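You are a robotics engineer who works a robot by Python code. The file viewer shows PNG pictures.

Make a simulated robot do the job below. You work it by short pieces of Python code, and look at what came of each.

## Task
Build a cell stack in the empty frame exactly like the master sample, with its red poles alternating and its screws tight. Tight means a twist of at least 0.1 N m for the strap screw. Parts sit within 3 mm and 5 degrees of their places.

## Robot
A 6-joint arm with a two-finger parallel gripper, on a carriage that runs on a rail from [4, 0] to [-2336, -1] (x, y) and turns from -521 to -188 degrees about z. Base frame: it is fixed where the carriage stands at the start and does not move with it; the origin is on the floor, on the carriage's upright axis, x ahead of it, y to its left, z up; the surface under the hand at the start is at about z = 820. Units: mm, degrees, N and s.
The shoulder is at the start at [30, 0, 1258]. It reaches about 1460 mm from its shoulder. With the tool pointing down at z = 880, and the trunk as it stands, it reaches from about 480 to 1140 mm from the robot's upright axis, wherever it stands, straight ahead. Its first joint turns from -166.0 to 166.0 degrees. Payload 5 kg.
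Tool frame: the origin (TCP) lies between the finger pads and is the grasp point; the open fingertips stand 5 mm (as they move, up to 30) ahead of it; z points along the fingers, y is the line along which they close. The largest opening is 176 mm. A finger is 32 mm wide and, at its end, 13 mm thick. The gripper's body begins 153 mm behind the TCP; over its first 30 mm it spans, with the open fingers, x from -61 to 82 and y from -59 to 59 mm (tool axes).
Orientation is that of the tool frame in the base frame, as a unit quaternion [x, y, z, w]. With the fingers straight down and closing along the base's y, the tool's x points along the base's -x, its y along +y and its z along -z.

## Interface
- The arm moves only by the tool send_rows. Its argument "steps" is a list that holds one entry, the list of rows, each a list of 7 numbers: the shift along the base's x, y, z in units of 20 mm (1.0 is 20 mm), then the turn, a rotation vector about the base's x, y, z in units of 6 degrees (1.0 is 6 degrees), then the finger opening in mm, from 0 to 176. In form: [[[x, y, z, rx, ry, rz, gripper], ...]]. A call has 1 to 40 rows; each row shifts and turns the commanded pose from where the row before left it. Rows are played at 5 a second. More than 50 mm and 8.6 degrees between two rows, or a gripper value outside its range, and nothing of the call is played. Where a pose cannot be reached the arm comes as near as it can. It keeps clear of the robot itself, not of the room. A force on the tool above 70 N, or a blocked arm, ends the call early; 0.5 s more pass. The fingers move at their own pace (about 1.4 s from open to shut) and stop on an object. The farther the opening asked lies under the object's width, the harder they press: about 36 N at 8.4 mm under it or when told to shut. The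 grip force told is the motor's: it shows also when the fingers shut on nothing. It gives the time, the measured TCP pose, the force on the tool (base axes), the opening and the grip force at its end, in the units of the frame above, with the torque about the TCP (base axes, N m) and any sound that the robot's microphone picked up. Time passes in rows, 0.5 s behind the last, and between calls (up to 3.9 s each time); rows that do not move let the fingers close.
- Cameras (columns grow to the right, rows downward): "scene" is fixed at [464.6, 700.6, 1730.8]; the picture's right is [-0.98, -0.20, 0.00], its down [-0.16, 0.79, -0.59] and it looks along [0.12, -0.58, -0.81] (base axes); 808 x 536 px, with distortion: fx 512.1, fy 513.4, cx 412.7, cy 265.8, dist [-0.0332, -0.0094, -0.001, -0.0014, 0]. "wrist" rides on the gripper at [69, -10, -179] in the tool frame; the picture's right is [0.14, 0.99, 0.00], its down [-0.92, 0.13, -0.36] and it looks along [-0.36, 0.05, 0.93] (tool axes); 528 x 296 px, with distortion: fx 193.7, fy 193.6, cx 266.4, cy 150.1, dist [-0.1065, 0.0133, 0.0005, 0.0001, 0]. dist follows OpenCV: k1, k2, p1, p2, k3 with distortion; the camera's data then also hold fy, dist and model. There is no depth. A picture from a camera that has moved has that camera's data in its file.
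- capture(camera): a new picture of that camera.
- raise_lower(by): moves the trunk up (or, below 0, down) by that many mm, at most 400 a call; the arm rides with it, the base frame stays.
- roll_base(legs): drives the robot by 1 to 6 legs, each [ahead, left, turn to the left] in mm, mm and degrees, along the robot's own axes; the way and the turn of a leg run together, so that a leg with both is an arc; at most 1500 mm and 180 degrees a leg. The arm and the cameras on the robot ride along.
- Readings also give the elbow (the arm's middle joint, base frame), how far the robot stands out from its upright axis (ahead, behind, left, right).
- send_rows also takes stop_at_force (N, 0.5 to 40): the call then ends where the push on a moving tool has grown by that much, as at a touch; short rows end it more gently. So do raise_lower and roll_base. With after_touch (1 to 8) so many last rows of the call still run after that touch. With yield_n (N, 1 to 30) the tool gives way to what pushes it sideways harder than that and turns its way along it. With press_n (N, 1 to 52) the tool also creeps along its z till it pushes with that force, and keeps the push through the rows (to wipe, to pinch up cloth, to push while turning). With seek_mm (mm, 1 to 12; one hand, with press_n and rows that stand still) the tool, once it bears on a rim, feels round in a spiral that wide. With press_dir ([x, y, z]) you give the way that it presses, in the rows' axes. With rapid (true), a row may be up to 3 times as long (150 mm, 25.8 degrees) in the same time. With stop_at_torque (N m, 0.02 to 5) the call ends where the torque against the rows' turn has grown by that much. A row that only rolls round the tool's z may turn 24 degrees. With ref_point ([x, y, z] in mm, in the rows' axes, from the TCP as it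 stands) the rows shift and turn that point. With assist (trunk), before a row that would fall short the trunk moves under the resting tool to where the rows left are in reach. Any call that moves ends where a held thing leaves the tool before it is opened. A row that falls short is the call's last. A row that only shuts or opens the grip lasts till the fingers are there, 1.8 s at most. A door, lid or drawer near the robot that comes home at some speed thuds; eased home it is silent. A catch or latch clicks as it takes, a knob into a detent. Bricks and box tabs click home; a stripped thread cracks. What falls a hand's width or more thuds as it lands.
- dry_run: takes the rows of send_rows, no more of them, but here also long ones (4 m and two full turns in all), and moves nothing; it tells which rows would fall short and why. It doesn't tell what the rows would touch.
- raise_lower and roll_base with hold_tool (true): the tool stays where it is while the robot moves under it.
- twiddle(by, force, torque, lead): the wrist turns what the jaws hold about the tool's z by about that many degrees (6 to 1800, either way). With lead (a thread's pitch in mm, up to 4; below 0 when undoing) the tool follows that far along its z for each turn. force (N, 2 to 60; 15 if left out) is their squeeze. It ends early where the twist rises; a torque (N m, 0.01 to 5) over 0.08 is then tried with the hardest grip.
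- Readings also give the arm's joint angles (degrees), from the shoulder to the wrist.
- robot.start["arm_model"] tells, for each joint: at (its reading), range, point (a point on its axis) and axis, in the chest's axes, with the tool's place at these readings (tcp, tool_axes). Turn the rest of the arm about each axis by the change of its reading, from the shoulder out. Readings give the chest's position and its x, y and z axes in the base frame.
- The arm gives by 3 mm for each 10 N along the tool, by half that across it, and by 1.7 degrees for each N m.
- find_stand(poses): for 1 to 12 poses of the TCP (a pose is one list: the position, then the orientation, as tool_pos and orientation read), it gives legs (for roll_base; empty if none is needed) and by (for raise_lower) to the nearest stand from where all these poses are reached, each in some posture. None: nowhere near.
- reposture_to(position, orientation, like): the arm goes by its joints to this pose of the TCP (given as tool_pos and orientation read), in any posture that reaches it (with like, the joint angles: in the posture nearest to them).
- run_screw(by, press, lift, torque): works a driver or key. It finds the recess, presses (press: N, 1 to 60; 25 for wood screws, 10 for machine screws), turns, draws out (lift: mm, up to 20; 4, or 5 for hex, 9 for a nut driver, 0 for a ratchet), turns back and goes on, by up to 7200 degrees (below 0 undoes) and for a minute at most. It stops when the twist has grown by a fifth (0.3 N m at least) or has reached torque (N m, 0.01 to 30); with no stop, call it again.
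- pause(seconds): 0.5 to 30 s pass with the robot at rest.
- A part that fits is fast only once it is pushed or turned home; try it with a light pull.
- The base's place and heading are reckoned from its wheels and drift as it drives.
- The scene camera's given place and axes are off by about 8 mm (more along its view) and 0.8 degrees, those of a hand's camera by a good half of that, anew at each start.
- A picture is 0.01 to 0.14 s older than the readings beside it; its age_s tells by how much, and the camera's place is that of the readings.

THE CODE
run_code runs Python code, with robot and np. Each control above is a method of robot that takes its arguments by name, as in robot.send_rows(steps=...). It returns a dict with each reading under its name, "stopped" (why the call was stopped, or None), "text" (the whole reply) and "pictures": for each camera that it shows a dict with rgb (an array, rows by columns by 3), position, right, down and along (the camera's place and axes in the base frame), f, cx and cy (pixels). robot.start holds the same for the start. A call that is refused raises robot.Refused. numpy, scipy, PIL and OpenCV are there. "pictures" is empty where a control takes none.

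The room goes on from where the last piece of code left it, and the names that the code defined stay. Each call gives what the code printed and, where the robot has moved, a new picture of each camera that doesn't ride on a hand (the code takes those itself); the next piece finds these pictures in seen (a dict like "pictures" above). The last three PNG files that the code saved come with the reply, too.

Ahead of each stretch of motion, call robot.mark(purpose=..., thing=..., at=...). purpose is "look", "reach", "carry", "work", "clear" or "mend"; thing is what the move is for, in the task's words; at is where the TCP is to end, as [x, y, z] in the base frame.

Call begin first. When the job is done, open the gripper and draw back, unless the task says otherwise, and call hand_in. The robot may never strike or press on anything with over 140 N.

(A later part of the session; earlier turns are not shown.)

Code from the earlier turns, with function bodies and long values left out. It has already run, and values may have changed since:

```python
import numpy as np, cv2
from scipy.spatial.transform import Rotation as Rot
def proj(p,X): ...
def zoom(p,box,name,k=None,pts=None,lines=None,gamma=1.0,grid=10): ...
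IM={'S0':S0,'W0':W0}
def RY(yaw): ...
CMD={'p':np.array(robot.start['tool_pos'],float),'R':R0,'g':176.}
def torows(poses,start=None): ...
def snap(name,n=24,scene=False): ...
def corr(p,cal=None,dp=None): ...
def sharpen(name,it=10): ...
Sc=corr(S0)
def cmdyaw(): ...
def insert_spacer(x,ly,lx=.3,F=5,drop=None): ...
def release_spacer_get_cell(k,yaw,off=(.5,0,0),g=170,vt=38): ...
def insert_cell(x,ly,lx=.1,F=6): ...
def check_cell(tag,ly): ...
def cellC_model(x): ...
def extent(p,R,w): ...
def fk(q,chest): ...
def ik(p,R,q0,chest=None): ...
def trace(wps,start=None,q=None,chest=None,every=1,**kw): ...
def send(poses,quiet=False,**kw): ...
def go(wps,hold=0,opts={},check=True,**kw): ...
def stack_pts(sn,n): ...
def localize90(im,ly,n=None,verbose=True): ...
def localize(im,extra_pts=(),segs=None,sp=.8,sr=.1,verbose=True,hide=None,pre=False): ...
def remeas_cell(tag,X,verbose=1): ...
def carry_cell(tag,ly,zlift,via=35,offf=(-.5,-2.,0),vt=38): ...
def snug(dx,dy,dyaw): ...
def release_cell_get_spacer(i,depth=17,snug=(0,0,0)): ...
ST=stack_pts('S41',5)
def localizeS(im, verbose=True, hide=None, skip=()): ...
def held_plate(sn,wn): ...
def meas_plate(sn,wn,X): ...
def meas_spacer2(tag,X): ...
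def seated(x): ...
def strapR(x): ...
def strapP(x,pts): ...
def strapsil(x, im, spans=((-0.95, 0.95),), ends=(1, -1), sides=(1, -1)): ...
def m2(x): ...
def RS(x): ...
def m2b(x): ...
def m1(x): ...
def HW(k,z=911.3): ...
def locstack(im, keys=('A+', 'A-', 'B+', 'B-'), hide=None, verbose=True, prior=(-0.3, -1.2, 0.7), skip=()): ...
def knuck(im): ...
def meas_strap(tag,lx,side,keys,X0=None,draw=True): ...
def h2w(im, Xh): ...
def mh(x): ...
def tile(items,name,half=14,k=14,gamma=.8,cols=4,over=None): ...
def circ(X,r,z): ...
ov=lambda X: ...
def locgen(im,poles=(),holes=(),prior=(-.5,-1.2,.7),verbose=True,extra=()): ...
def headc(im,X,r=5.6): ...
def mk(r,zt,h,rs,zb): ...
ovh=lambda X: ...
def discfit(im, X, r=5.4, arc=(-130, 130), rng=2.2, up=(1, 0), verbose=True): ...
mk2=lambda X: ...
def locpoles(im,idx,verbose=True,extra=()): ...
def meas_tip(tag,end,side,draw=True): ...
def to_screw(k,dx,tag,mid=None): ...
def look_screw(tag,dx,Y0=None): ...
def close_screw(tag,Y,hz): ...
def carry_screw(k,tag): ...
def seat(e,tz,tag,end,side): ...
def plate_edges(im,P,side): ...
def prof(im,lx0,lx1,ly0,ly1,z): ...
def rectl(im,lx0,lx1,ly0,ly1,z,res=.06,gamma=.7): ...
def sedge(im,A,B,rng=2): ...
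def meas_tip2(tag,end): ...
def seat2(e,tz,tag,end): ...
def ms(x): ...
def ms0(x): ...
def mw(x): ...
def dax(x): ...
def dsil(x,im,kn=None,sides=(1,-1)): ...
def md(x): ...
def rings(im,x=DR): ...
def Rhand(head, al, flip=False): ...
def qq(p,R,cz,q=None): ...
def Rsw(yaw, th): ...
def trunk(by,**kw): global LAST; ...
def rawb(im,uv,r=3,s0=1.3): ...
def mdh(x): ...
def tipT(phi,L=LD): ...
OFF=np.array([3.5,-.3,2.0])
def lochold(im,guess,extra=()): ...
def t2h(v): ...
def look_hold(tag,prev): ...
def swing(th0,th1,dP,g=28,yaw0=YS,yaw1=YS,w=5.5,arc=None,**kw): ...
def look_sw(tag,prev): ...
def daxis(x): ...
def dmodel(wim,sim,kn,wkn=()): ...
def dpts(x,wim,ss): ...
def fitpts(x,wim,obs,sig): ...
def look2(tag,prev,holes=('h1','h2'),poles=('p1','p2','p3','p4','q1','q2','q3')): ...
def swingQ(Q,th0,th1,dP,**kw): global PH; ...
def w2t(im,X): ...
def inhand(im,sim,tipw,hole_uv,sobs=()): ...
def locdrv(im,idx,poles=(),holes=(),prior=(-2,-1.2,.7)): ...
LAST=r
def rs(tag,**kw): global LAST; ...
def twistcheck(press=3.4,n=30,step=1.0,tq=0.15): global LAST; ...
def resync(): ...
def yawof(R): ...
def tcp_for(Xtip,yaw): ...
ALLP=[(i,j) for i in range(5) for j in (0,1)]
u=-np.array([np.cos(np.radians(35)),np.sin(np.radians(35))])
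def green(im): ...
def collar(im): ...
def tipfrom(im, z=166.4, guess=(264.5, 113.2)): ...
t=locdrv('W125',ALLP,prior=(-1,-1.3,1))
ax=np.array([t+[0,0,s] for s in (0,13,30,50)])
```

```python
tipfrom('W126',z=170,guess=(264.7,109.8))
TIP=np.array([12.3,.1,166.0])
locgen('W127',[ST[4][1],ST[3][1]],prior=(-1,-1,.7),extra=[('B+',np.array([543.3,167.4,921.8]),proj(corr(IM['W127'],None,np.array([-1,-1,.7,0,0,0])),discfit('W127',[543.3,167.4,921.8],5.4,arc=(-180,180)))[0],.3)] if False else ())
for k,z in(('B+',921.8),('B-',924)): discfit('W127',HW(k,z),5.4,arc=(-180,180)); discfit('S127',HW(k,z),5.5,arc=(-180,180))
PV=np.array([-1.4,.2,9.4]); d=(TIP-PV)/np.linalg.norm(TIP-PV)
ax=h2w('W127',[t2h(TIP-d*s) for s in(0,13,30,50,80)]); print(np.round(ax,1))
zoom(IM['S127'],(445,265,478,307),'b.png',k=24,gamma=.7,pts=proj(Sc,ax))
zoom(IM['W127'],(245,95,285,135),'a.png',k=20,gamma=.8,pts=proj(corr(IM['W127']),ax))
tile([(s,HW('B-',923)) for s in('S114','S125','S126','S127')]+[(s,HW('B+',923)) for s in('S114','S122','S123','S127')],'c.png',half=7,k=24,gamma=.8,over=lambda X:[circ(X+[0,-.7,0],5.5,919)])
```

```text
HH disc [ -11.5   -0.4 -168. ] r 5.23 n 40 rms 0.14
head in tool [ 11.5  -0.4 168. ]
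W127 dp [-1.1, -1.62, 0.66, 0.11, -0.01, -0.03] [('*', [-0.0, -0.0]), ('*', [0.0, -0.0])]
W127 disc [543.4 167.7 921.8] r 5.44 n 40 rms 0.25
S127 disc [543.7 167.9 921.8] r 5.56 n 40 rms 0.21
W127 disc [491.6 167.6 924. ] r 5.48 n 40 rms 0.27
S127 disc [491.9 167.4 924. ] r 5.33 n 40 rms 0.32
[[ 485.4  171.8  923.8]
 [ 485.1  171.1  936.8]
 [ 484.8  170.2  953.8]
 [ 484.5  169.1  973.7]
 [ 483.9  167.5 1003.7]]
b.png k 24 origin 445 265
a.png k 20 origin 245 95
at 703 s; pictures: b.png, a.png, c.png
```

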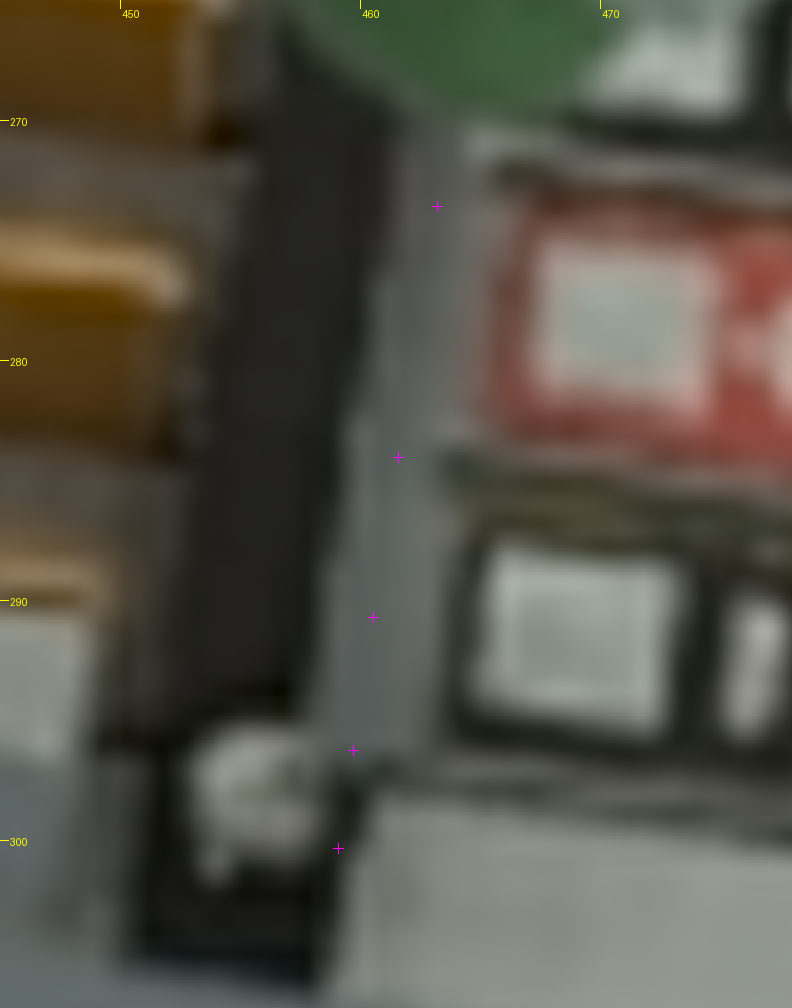

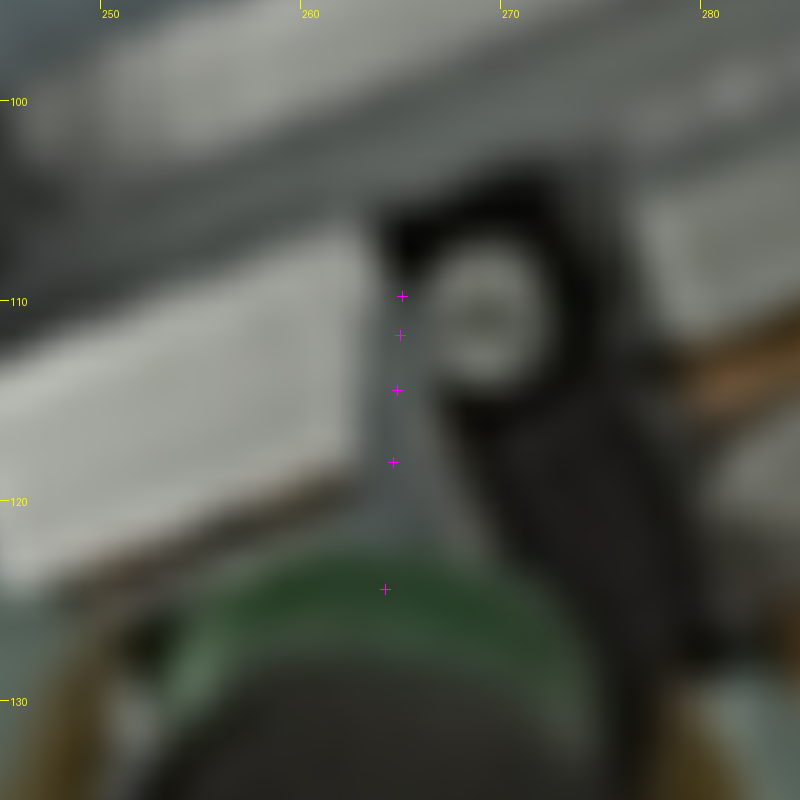

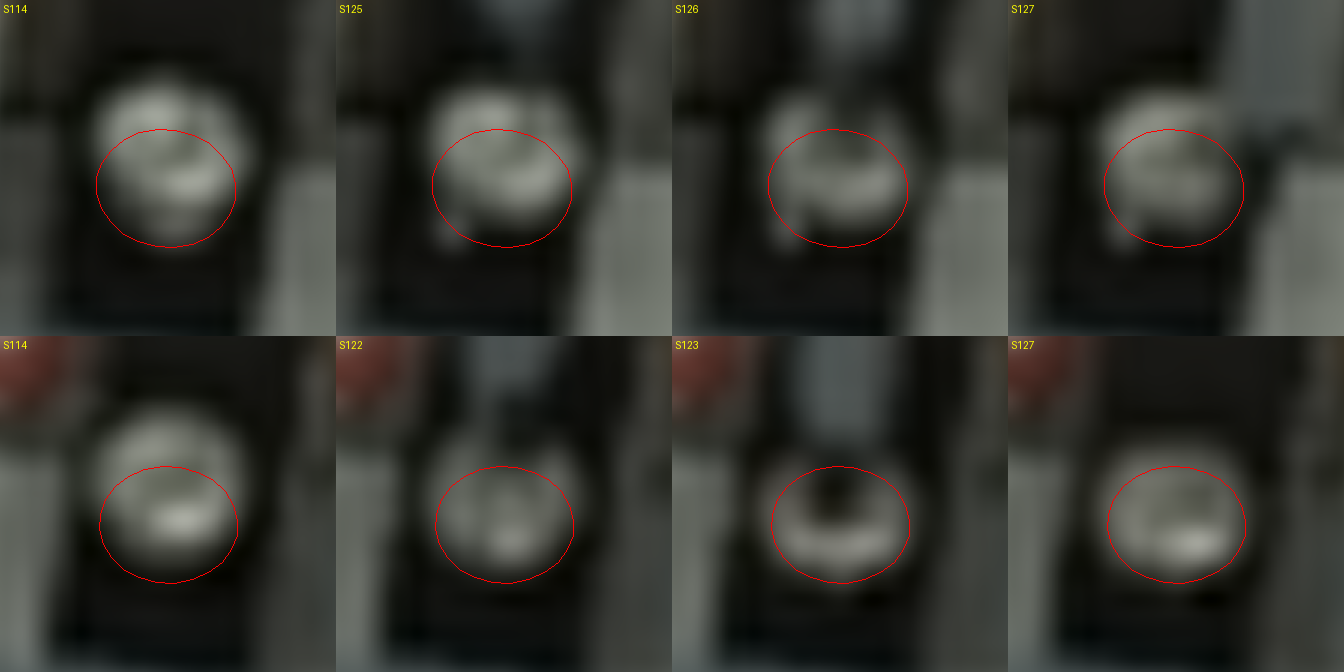

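```python
resync(); y0=yawof(CMD['R']); print(y0)
X3=np.array([491.7,167.4,925.3])
t0=CMD['p']+CMD['R'].apply(TIP)            # tip in command terms
true0=ax[0]; dO=t0-true0; print('cmd tip - true tip',dO)
R1=Rsw(35,-5.0); t1=X3+[0,0,5]+[-2.5,1.0,-1.4]
robot.mark(purpose='mend',thing='screwdriver',at=(t1-R1.apply(TIP)+OFF).round(1).tolist())
def tippath(keys,N):
    # keys: fraction, tip place; yaw and pitch run smoothly to the end pose
    ps=[]; Rs0=CMD['R']; E=(RY(y0).inv()*Rs0).as_rotvec(); E1=(RY(35).inv()*R1).as_rotvec()
    for k in range(1,N+1):
        s=k/N; f=np.interp(s,[0,.08,.16,.86,.94,1],[0,.02,.09,.92,.985,1])
        R=RY(y0+(35-y0)*f)*Rot.from_rotvec(E+(E1-E)*f)
        t=np.array([np.interp(s,[a for a,b in keys],[b[i] for a,b in keys]) for i in range(3)])
        ps.append((t-R.apply(TIP),R,0))
    return ps
ps=tippath([(0,t0),(.12,t0+[0,0,12]),(.3,(t0+t1)/2+[0,0,12]),(.75,t1+[0,0,7]),(1,t1)],24)
rows=np.array(torows(ps)); print(np.abs(np.linalg.norm(rows[:,3:6],axis=1)).max()*6, robot.dry_run(steps=[rows.tolist()])['text'])
r=send(ps+[ps[-1]]*2)
snap('W128',16); snap('S128',32,scene=True); sharpen('W128'); collar('W128')
t=locdrv('W128',ALLP,prior=(-1,-1.3,1))
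discfit('W128',HW('B-',924),5.4,arc=(-110,110),up=u)
ax=h2w('W128',[t2h(TIP-d*s) for s in(0,13,30,50,80)]); print(np.round(ax,1))
zoom(IM['S128'],(442,270,472,307),'b.png',k=26,gamma=.7,pts=proj(Sc,ax))
zoom(IM['W128'],(245,95,285,135),'a.png',k=20,gamma=.8,pts=proj(corr(IM['W128']),ax))
```

```text
-119.32212164176654
cmd tip - true tip [-3.   0.1 -1.6]
7.627725248881747 every row is in reach
t 708.0 pos [489.5, 167.5, 1097.3] yaw,lean [34.97, -4.57, -2.64] F ('mean', [0.26, 0.05, -1.42]) T [0.0, 0.03, 0.01] w 30.9 gf 33.0 | pos-cmd [2.1, 0.5, 2.0]
W128 [122.6 122.1 122.2 122.4 122.6 123.3] 122.53 end 184.4
W128 dp [-0.57, -1.74, 0.97, 0.2, 0.06, 0.05] [('*', [-0.3, -0.1]), ('*', [-0.3, -0.3]), ('*', [0.1, 0.2]), ('*', [0.2, -0.0]), ('*', [-0.1, 0.0]), ('*', [0.2, -0.1]), ('*', [-0.1, 0.2]), ('*', [0.2, -0.0]), ('*', [0.1, 0.1])]
tip [493.3 167.6 930.1] tcp [ 490.8  166.6 1096.5] tip-CMD [   5.8    0.6 -165.3]
W128 disc [492.1 166.9 924. ] r 5.41 n 40 rms 0.1
[[ 493.3  167.6  930.1]
 [ 493.2  167.6  943.1]
 [ 493.1  167.7  960.1]
 [ 493.   167.7  980.1]
 [ 492.9  167.8 1010.1]]
b.png k 26 origin 442 270
a.png k 20 origin 245 95
at 708 s; pictures: scene, b.png, a.png
```

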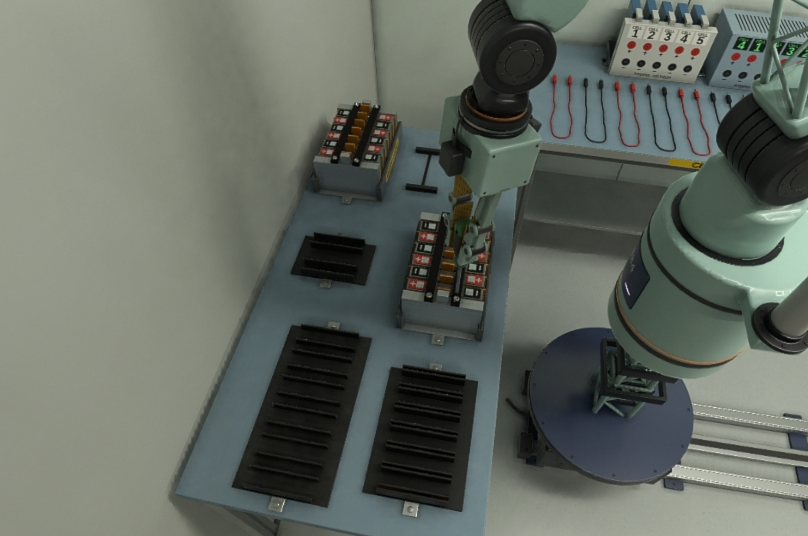

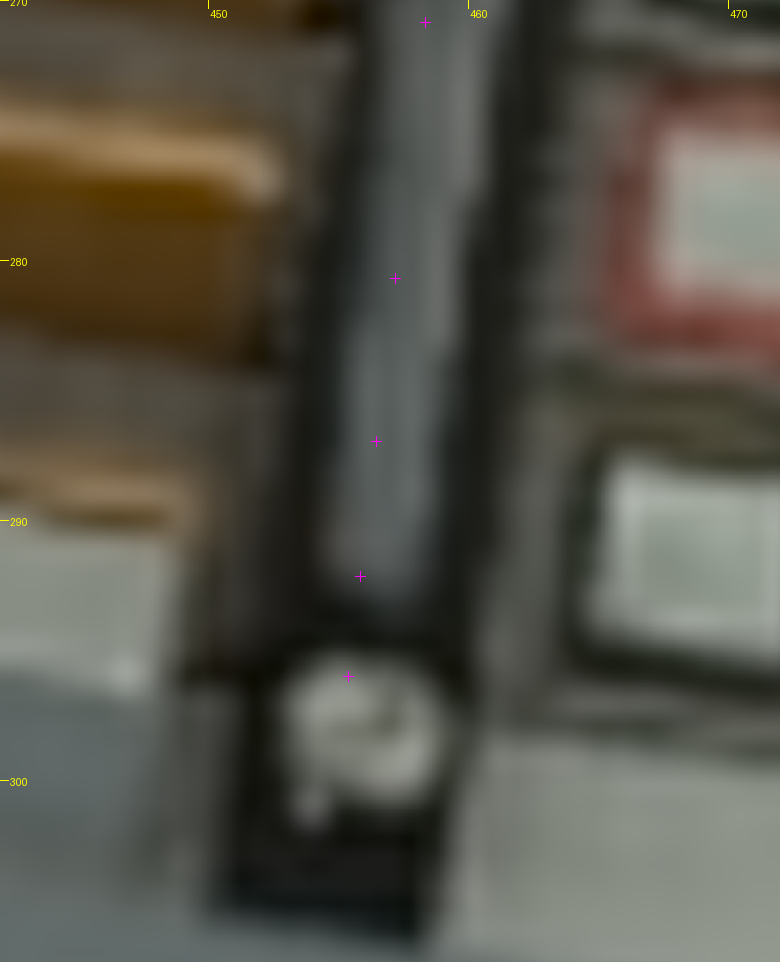

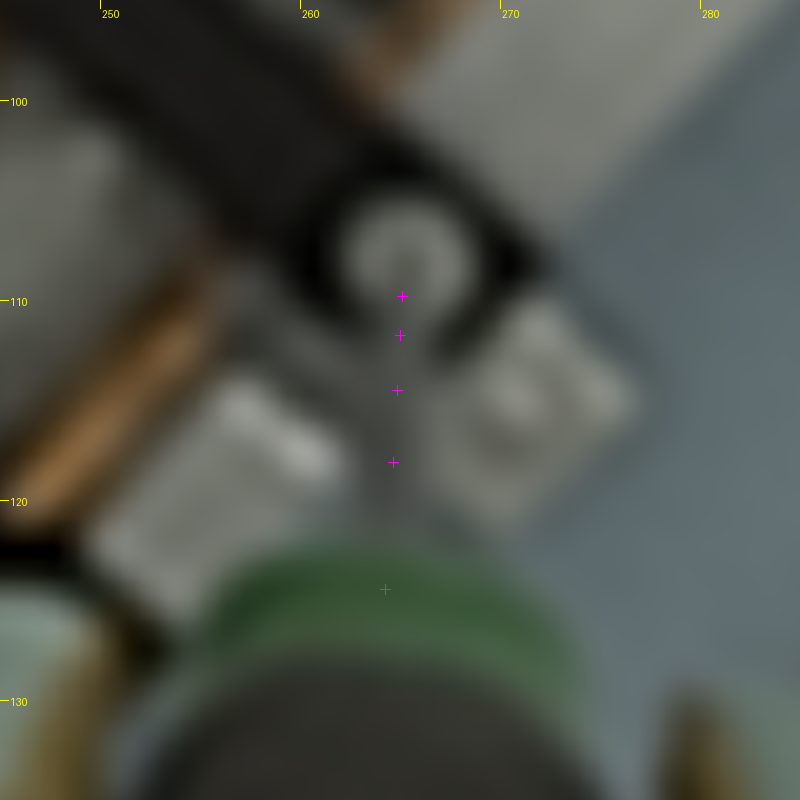

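```python
robot.mark(purpose='mend',thing='screwdriver',at=[489,167,1089])
p=CMD['p'].copy(); R=CMD['R']
ps=[(p+[-.7,-.2,-1.5],R,0),(p+[-1.0,-.3,-3.2],R,0)]+[(p+[-1.0,-.3,-3.2],R,0)]*8
r=send(ps,press_n=6,press_dir=[0,0,-1]); print(r['text'])
snap('W129',16); snap('S129',32,scene=True); sharpen('W129'); collar('W129')
t=locdrv('W129',ALLP,prior=(-1,-1.3,1))
discfit('W129',HW('B-',924),5.4,arc=(-110,110),up=u)
ax=h2w('W129',[t2h(TIP-d*s) for s in(0,13,30,50,80)])
zoom(IM['S129'],(442,270,472,307),'b.png',k=26,gamma=.7,pts=proj(Sc,ax))
zoom(IM['W129'],(245,95,285,135),'a.png',k=20,gamma=.8,pts=proj(corr(IM['W129']),ax))
```

```text
t 710.2 pos [489.7, 166.8, 1089.4] yaw,lean [34.96, -4.53, -2.75] F ('mean', [-0.04, -0.02, 4.35]) T [0.1, 0.07, 0.01] w 30.9 gf 33.0 | pos-cmd [3.5, -0.3, 2.0]
clock: 710.2
tool_pos: [489.7, 166.8, 1089.4]
orientation: [-0.3, 0.953, 0.011, 0.045]
force: [-0.6, -0.3, 5.8]
mean force: [-0.04, -0.02, 4.35]
torque: [0.1, 0.07, 0.01]
width: 30.9
gripper_force: 33.0
joint angles: [-19.3, 17.0, 0.0, 139.8, 3.4, 18.0, -18.8]
elbow: [249.8, 75.8, 1836.1]
joints allow a turn about the tool's z of: [190.0, -150.0]
trunk travel left (down, up): [-194.0, 156.0]
robot x, y, heading: [2.9, -1.7, 0.1]
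stands out: [544.0, 2566.0, 343.0, 247.0]
chest position: [0.8, -0.3, 1226.7]
chest axes: [[1.0, 0.0, 0.0001], [0.0, 1.0, 0.0], [-0.0001, 0.0, 1.0]]
W129 [122.6 122.2 122.  122.3 122.7 122.9] 122.45 end 184.5
W129 dp [-0.54, -1.02, 1.33, -0.02, 0.07, 0.06] [('*', [-0.4, 0.0]), ('*', [-0.3, -0.3]), ('*', [0.1, 0.2]), ('*', [0.2, -0.0]), ('*', [0.0, -0.0]), ('*', [0.2, -0.1]), ('*', [-0.0, 0.1]), ('*', [0.1, -0.1]), ('*', [-0.0, 0.2])]
tip [492.2 167.5 922. ] tcp [ 489.1  166.4 1088.4] tip-CMD [   6.     0.4 -165.4]
W129 disc [491.8 167.1 924. ] r 5.38 n 40 rms 0.14
b.png k 26 origin 442 270
a.png k 20 origin 245 95
at 710 s; pictures: scene, b.png, a.png
```

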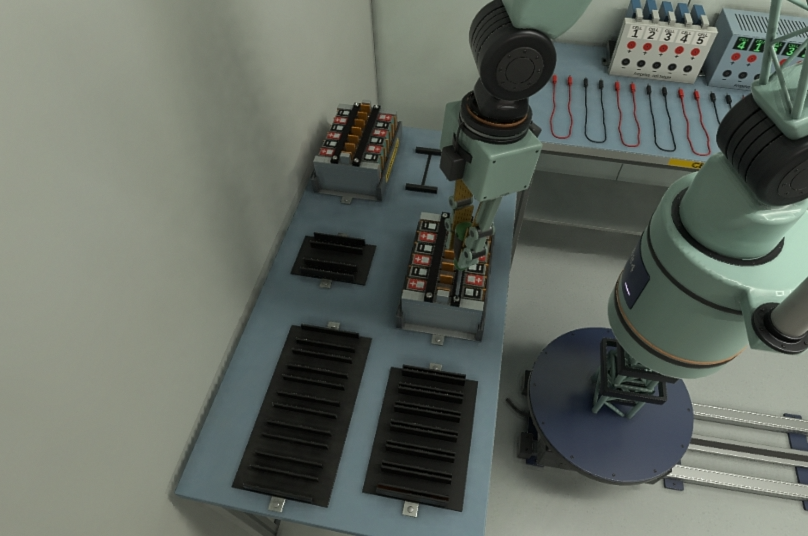

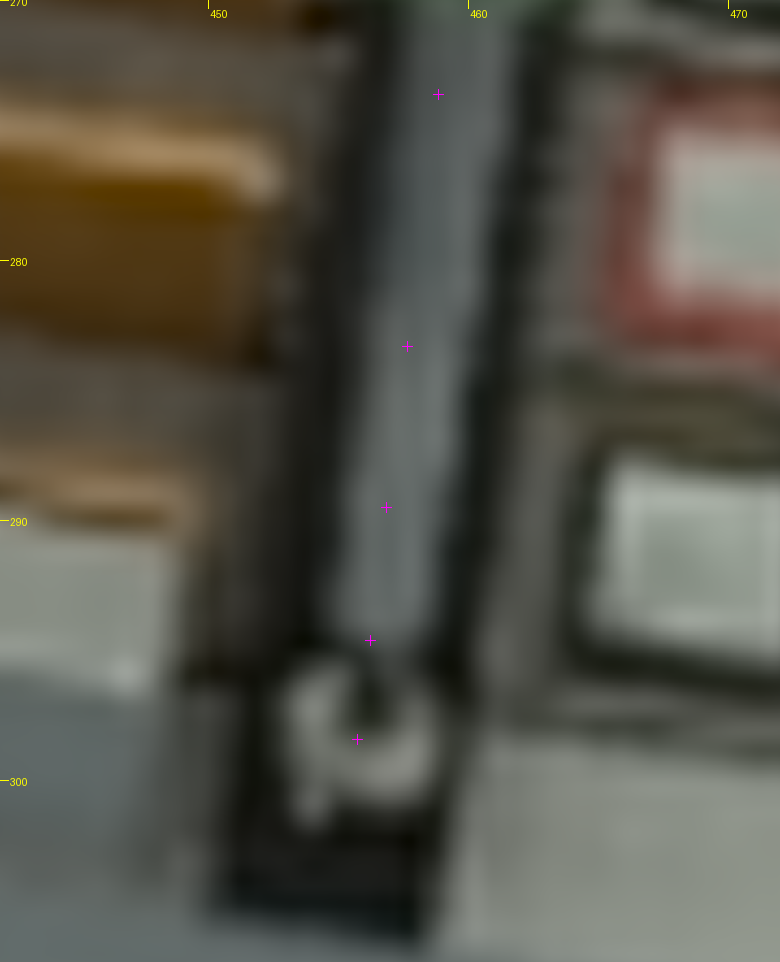

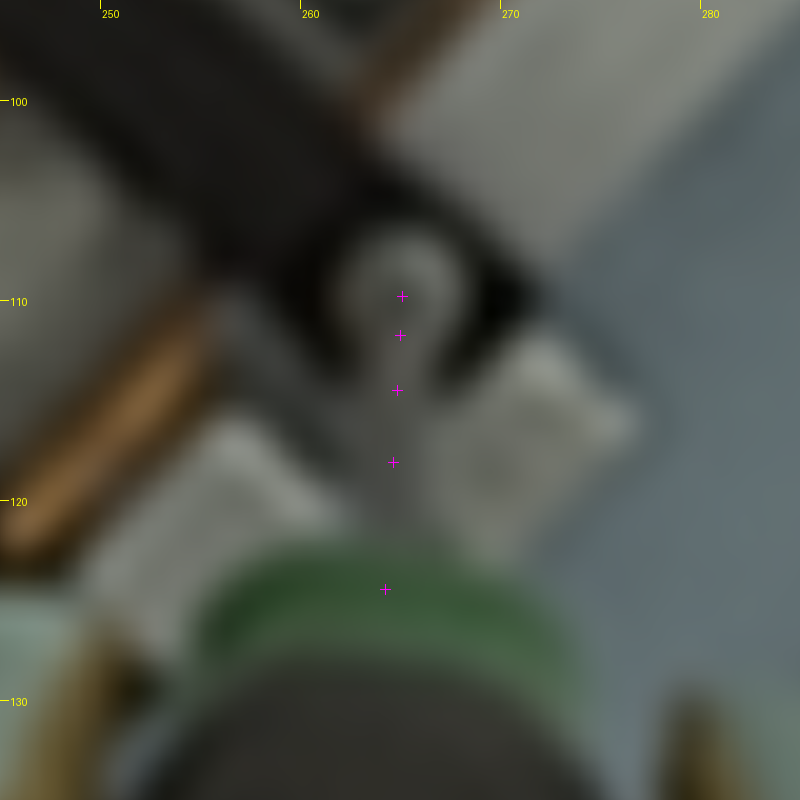

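```python
robot.mark(purpose='mend',thing='screwdriver',at=[490,168,1088])
R=CMD['R']; P0=CMD['p']+R.apply(PV); yax=R.apply([0,1,0])
# sign that carries the tool's x towards the tip
sg=1 if ((Rot.from_rotvec(yax*.01)*R).inv().apply(R.apply(TIP-PV)))[0]<(TIP-PV)[0] else -1
def pose(a,dz,g):
    Q=Rot.from_rotvec(sg*yax*np.radians(a))*R; return (P0+[0,0,dz]-Q.apply(PV),Q,g)
ps=[pose(0,0,27.5)]+[pose(a,dz,27.5) for a,dz in((.6,-.3),(2,-.6),(3.7,-.8),(5.1,-.8),(5.6,-.8),(5.6,-.8))]+[pose(5.6,-.8,0)]*3
print(np.round(ps[-1][1].apply([0,0,1]),3))
r=send(ps)
snap('W130',16); snap('S130',32,scene=True); sharpen('W130'); collar('W130')
h=tipfrom('W130',z=166.4,guess=(264.2,117.3))
zoom(IM['S130'],(442,250,482,307),'b.png',k=18,gamma=.7)
zoom(IM['W130'],(200,70,330,200),'a.png',k=7,gamma=.8)
```

```text
[-0. -0. -1.]
t 713.3 pos [489.0, 168.3, 1087.8] yaw,lean [35.27, 0.19, 0.54] F ('mean', [0.32, -0.31, 5.62]) T [-0.05, 0.0, 0.0] w 30.9 gf 33.6 | pos-cmd [2.1, 0.7, 1.0]
W130 [126.1 125.6 125.6 125.8 125.9 126.6] 125.93 end 181.2
HH disc [   3.3   -1.1 -164.4] r 5.46 n 40 rms 0.18
head in tool [ -3.3  -1.1 164.4]
b.png k 18 origin 442 250
a.png k 7 origin 200 70
at 714 s; pictures: scene, b.png, a.png
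```

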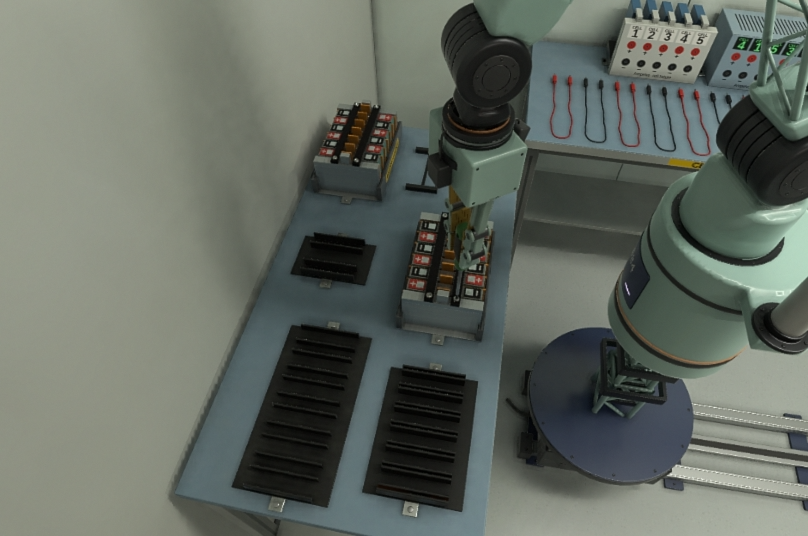

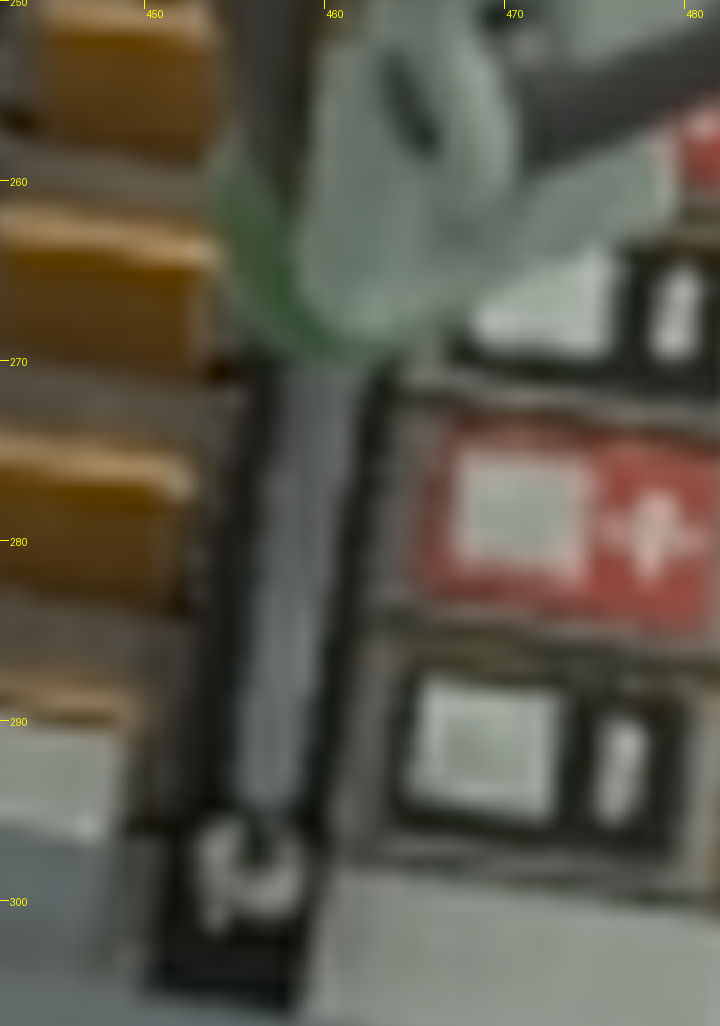

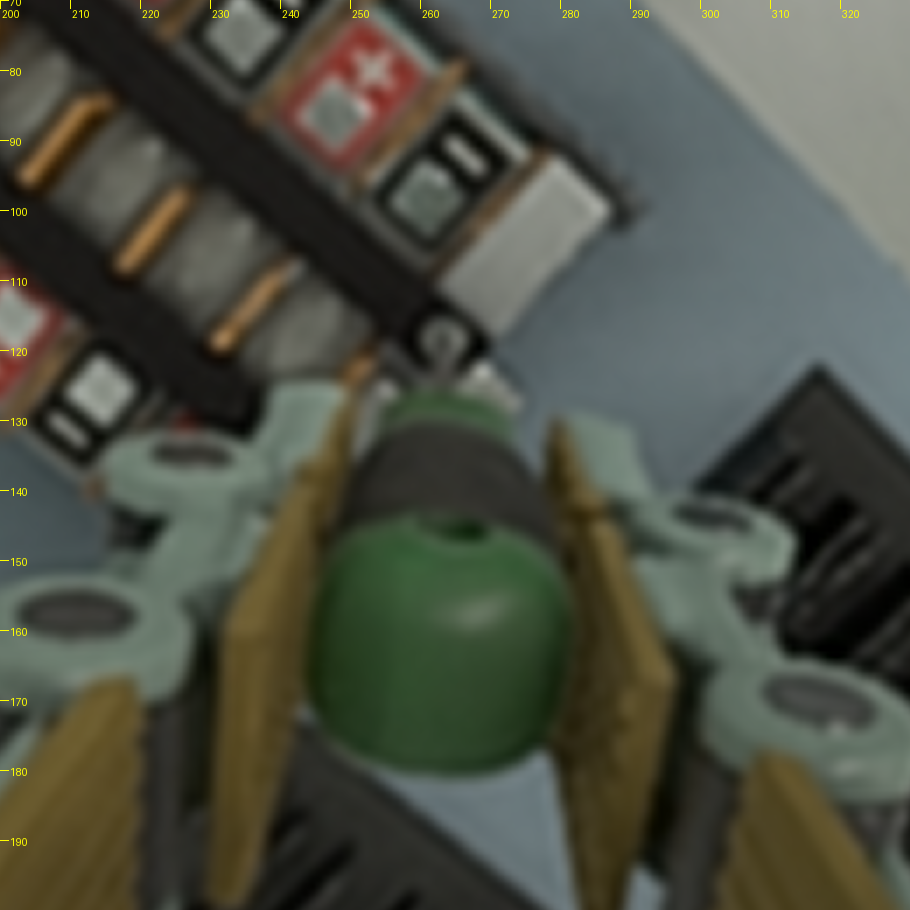

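```python
TIP=np.array([-3.2,-.8,165.6]); PV=np.array([-1.1,0,8.6]); d=(TIP-PV)/np.linalg.norm(TIP-PV)
robot.mark(purpose='work',thing='strap screw 3',at=[489,168,1096])
r=go([(CMD['p']+[0,0,9.5],None,0,0,8)],hold=2)
snap('W131',16); snap('S131',32,scene=True); sharpen('W131'); collar('W131')
t=locdrv('W131',ALLP,prior=(-1,-1.3,1))
discfit('W131',HW('B-',924),5.4,arc=(-110,110),up=u)
ax=h2w('W131',[t2h(TIP-d*s) for s in(0,13,30,50,80)])
zoom(IM['S131'],(442,270,472,307),'b.png',k=26,gamma=.7,pts=proj(Sc,ax))
zoom(IM['W131'],(245,100,285,135),'a.png',k=20,gamma=.8,pts=proj(corr(IM['W131']),ax))
```

```text
t 714.9 pos [490.0, 168.3, 1097.7] yaw,lean [35.17, 0.22, 0.43] F ('mean', [0.04, -0.12, -0.56]) T [0.0, 0.02, -0.01] w 30.9 gf 34.0 | pos-cmd [3.1, 0.7, 1.4]
W131 [125.7 125.7 125.8 125.8 125.9 126.6] 125.92 end 181.3
W131 dp [-0.53, -1.35, 0.82, 0.11, 0.06, 0.0] [('*', [-0.4, -0.1]), ('*', [-0.3, -0.2]), ('*', [0.1, 0.1]), ('*', [0.2, -0.1]), ('*', [-0.1, 0.0]), ('*', [0.2, -0.0]), ('*', [0.0, 0.3]), ('*', [0.1, -0.1]), ('*', [0.1, 0.1])]
tip [492.1 167.  931. ] tcp [ 490.   167.  1096.6] tip-CMD [   5.2   -0.6 -165.3]
W131 disc [492.4 167.5 924. ] r 5.43 n 40 rms 0.11
b.png k 26 origin 442 270
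a.png k 20 origin 245 100
at 715 s; pictures: scene, b.png, a.png
```

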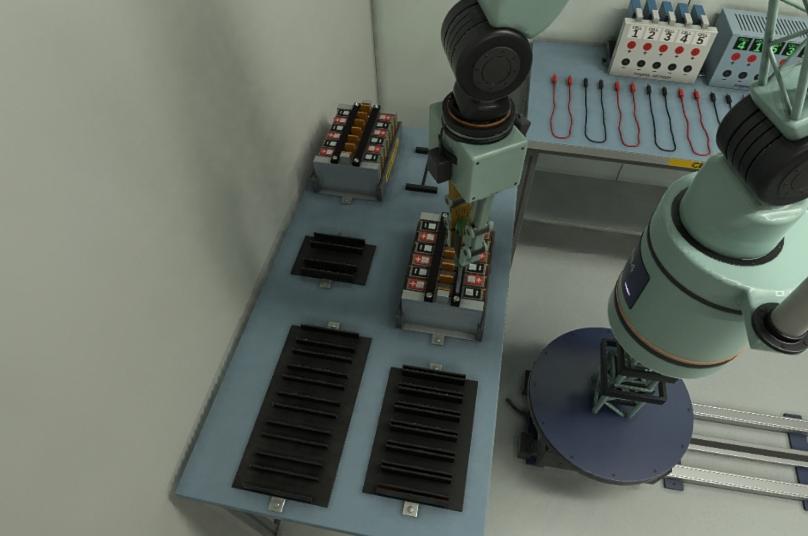

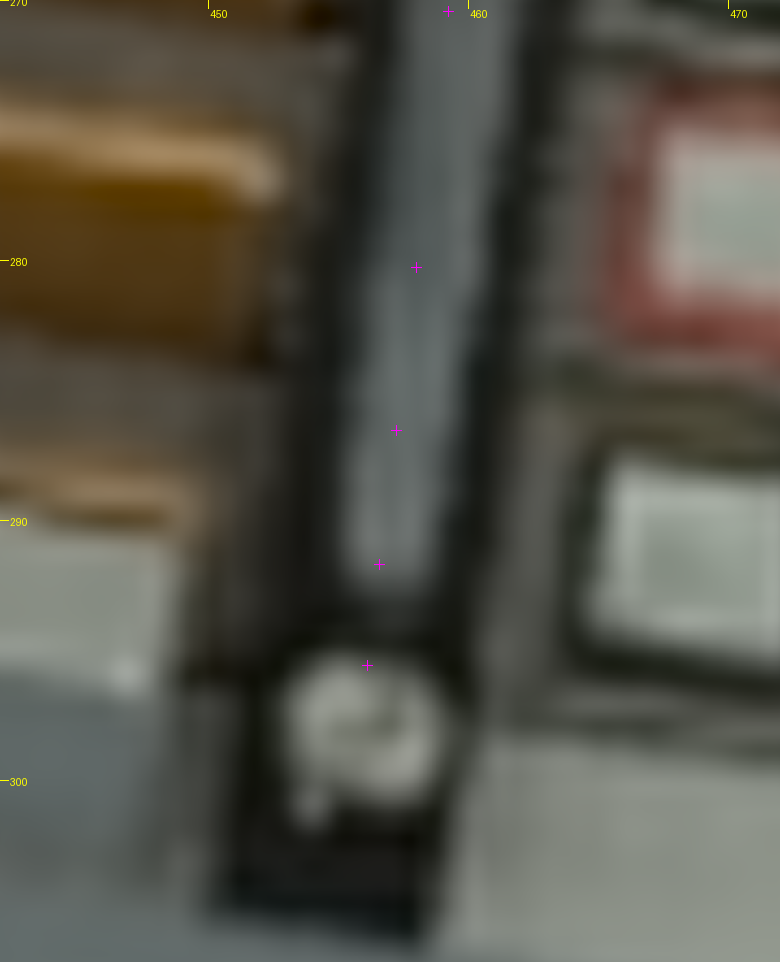

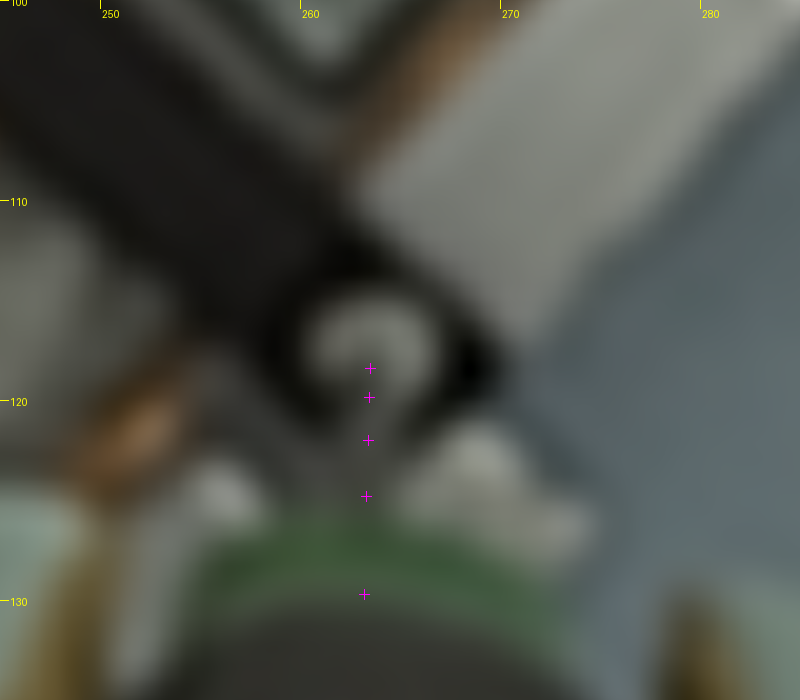

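```python
robot.mark(purpose='work',thing='strap screw 3',at=[491,168,1085])
r=rs('132',torque=.25); collar('W132')
zoom(IM['S132'],(415,255,480,310),'b.png',k=15,gamma=.7)
zoom(IM['W132'],(200,70,330,200),'a.png',k=7,gamma=.8)
```

```text
clock: 743.0
tool_pos: [489.7, 174.3, 1085.4]
orientation: [-0.577, 0.816, 0.014, 0.019]
force: [0.5, -0.1, -1.4]
torque: [-0.04, 0.0, 0.02]
width: 30.9
gripper_force: 34.1
joint angles: [-19.2, 18.5, 0.0, 137.4, 5.6, 22.4, -56.5]
turned: 50.0
stopped: the bit has slid off the head
stopped: the bit has slid off the head | took 28.1
W132 [126.1 125.5 125.6 125.8 126.1 126.4] 125.92 end 181.2
b.png k 15 origin 415 255
a.png k 7 origin 200 70
at 743 s; pictures: scene, b.png, a.png
```

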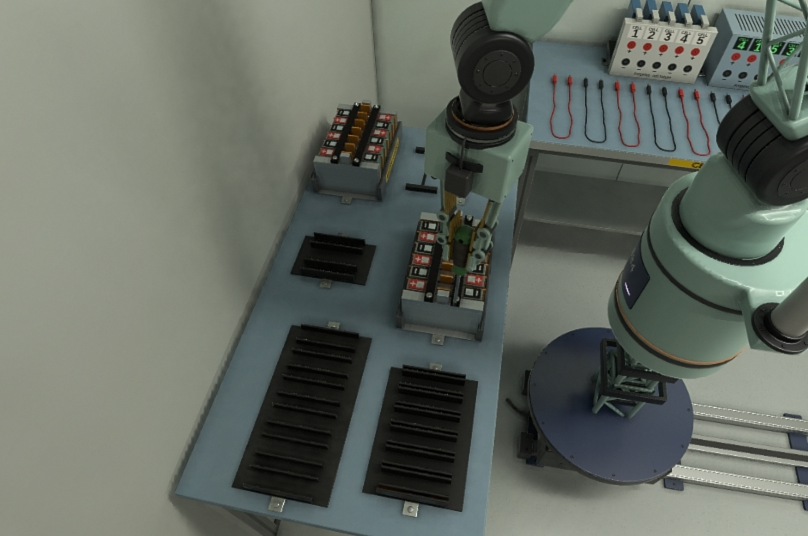

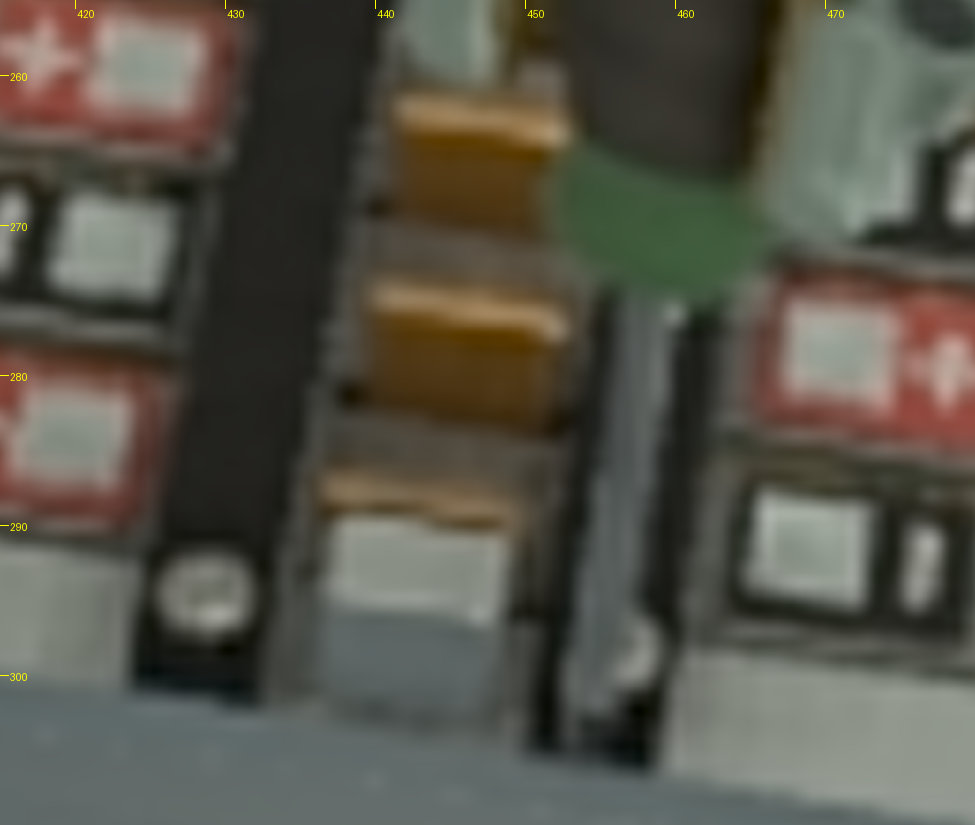

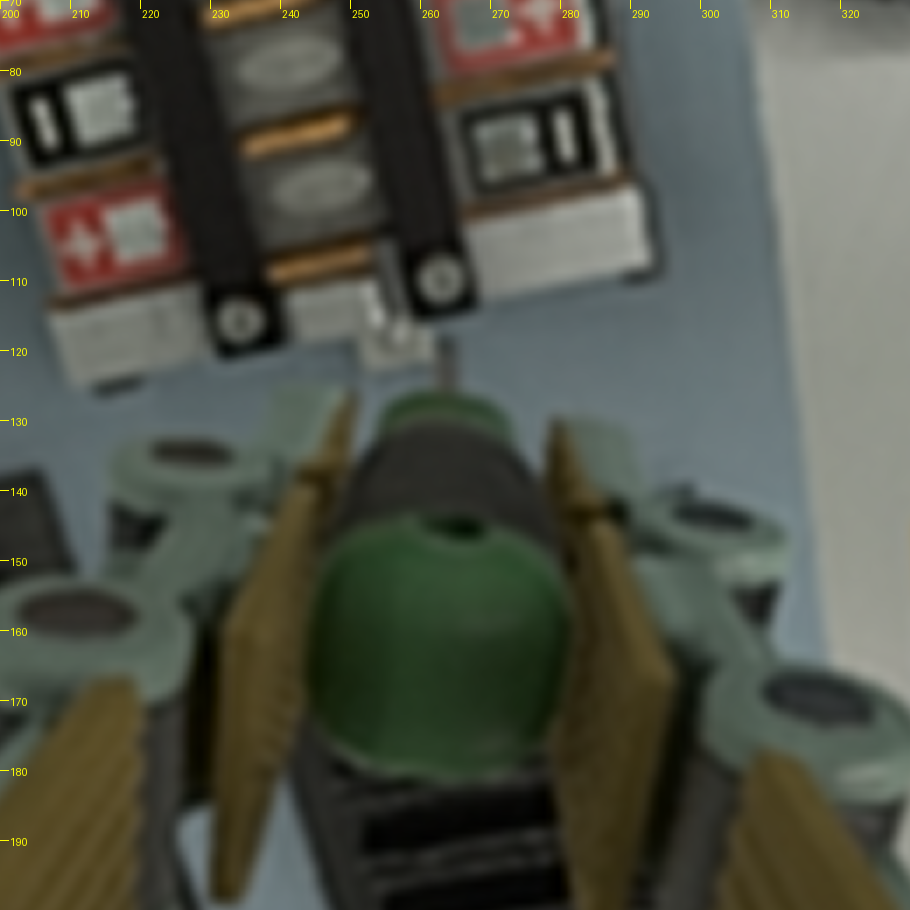

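```python
resync(); y0=yawof(CMD['R']); YA=155.
t0=CMD['p']+CMD['R'].apply(TIP); R1=RY(YA); t1=X3+[0,0,5]+[-2.9,1.0,-1.0]
robot.mark(purpose='mend',thing='strap screw 3',at=(t1-R1.apply(TIP)+OFF).round(1).tolist())
def tippath(keys,N,y1,R1):
    ps=[]; y0=yawof(CMD['R']); E=(RY(y0).inv()*CMD['R']).as_rotvec(); E1=(RY(y1).inv()*R1).as_rotvec()
    for k in range(1,N+1):
        s=k/N; f=np.interp(s,[0,.08,.16,.86,.94,1],[0,.02,.09,.92,.985,1])
        R=RY(y0+(y1-y0)*f)*Rot.from_rotvec(E+(E1-E)*f)
        t=np.array([np.interp(s,[a for a,b in keys],[b[i] for a,b in keys]) for i in range(3)])
        ps.append((t-R.apply(TIP),R,0))
    return ps
print(t0,t1)
ps=tippath([(0,t0),(.3,t0+[0,0,15]),(.75,t1+[0,0,4]),(1,t1)],14,YA,R1)
rows=np.array(torows(ps)); print(np.abs(np.linalg.norm(rows[:,3:6],axis=1)).max()*6, robot.dry_run(steps=[rows.tolist()])['text'])
r=send(ps+[ps[-1]]*2); print(r['joint angles'])
def lookd(tag,k,zh,box):
    global ax
    snap('W'+tag,16); snap('S'+tag,32,scene=True); sharpen('W'+tag); collar('W'+tag)
    t=locdrv('W'+tag,ALLP,prior=(-.5,-1.1,1)); xt=Rot.from_quat(LAST['orientation']).apply([1,0,0])[:2]
    H=discfit('W'+tag,HW(k,zh),5.4,arc=(-110,110),up=xt); print('head-tip',np.round(H-t,1),'head in tool',np.round(w2t('W'+tag,H),1))
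    ax=h2w('W'+tag,[t2h(TIP-d*s) for s in(0,13,30,50,80)])
    zoom(IM['S'+tag],box,'b.png',k=22,gamma=.7,pts=proj(Sc,ax))
    zoom(IM['W'+tag],(235,90,295,135),'a.png',k=16,gamma=.8,pts=proj(corr(IM['W'+tag]),ax)); return t,H
t,H=lookd('133','B-',924,(442,270,472,307))
```

```text
[490.5 184.8 918.1] [488.8 168.4 929.3]
7.15785244355715 every row is in reach
t 746.3 pos [497.8, 166.3, 1096.6] yaw,lean [154.82, -0.11, 0.02] F ('mean', [-0.34, 0.1, -0.73]) T [-0.01, -0.01, -0.01] w 30.9 gf 33.3 | pos-cmd [6.4, -0.0, 1.7]
[-19.6, 18.0, 0.0, 135.3, -0.2, 26.6, -135.1]
W133 [125.8 125.4 125.2 125.9 125.6 126.3] 125.7 end 181.4
W133 dp [-0.13, -1.1, 1.79, -0.02, 0.12, -0.08] [('*', [0.2, -0.1]), ('*', [0.2, -0.1]), ('*', [-0.3, 0.0]), ('*', [-0.1, 0.2]), ('*', [0.0, -0.2]), ('*', [-0.1, 0.1]), ('*', [-0.0, 0.0]), ('*', [0.0, 0.1]), ('*', [0.2, -0.2]), ('*', [-0.1, 0.0])]
tip [495.3 166.5 931.8] tcp [ 497.7  164.8 1097.4] tip-CMD [   3.9    0.2 -163.1]
W133 disc [491.1 167.3 924. ] r 5.4 n 39 rms 0.23
head-tip [-4.2  0.7 -7.8] head in tool [ -7.4   0.3 173.4]
b.png k 22 origin 442 270
a.png k 16 origin 235 90
at 746 s; pictures: scene, b.png, a.png
```

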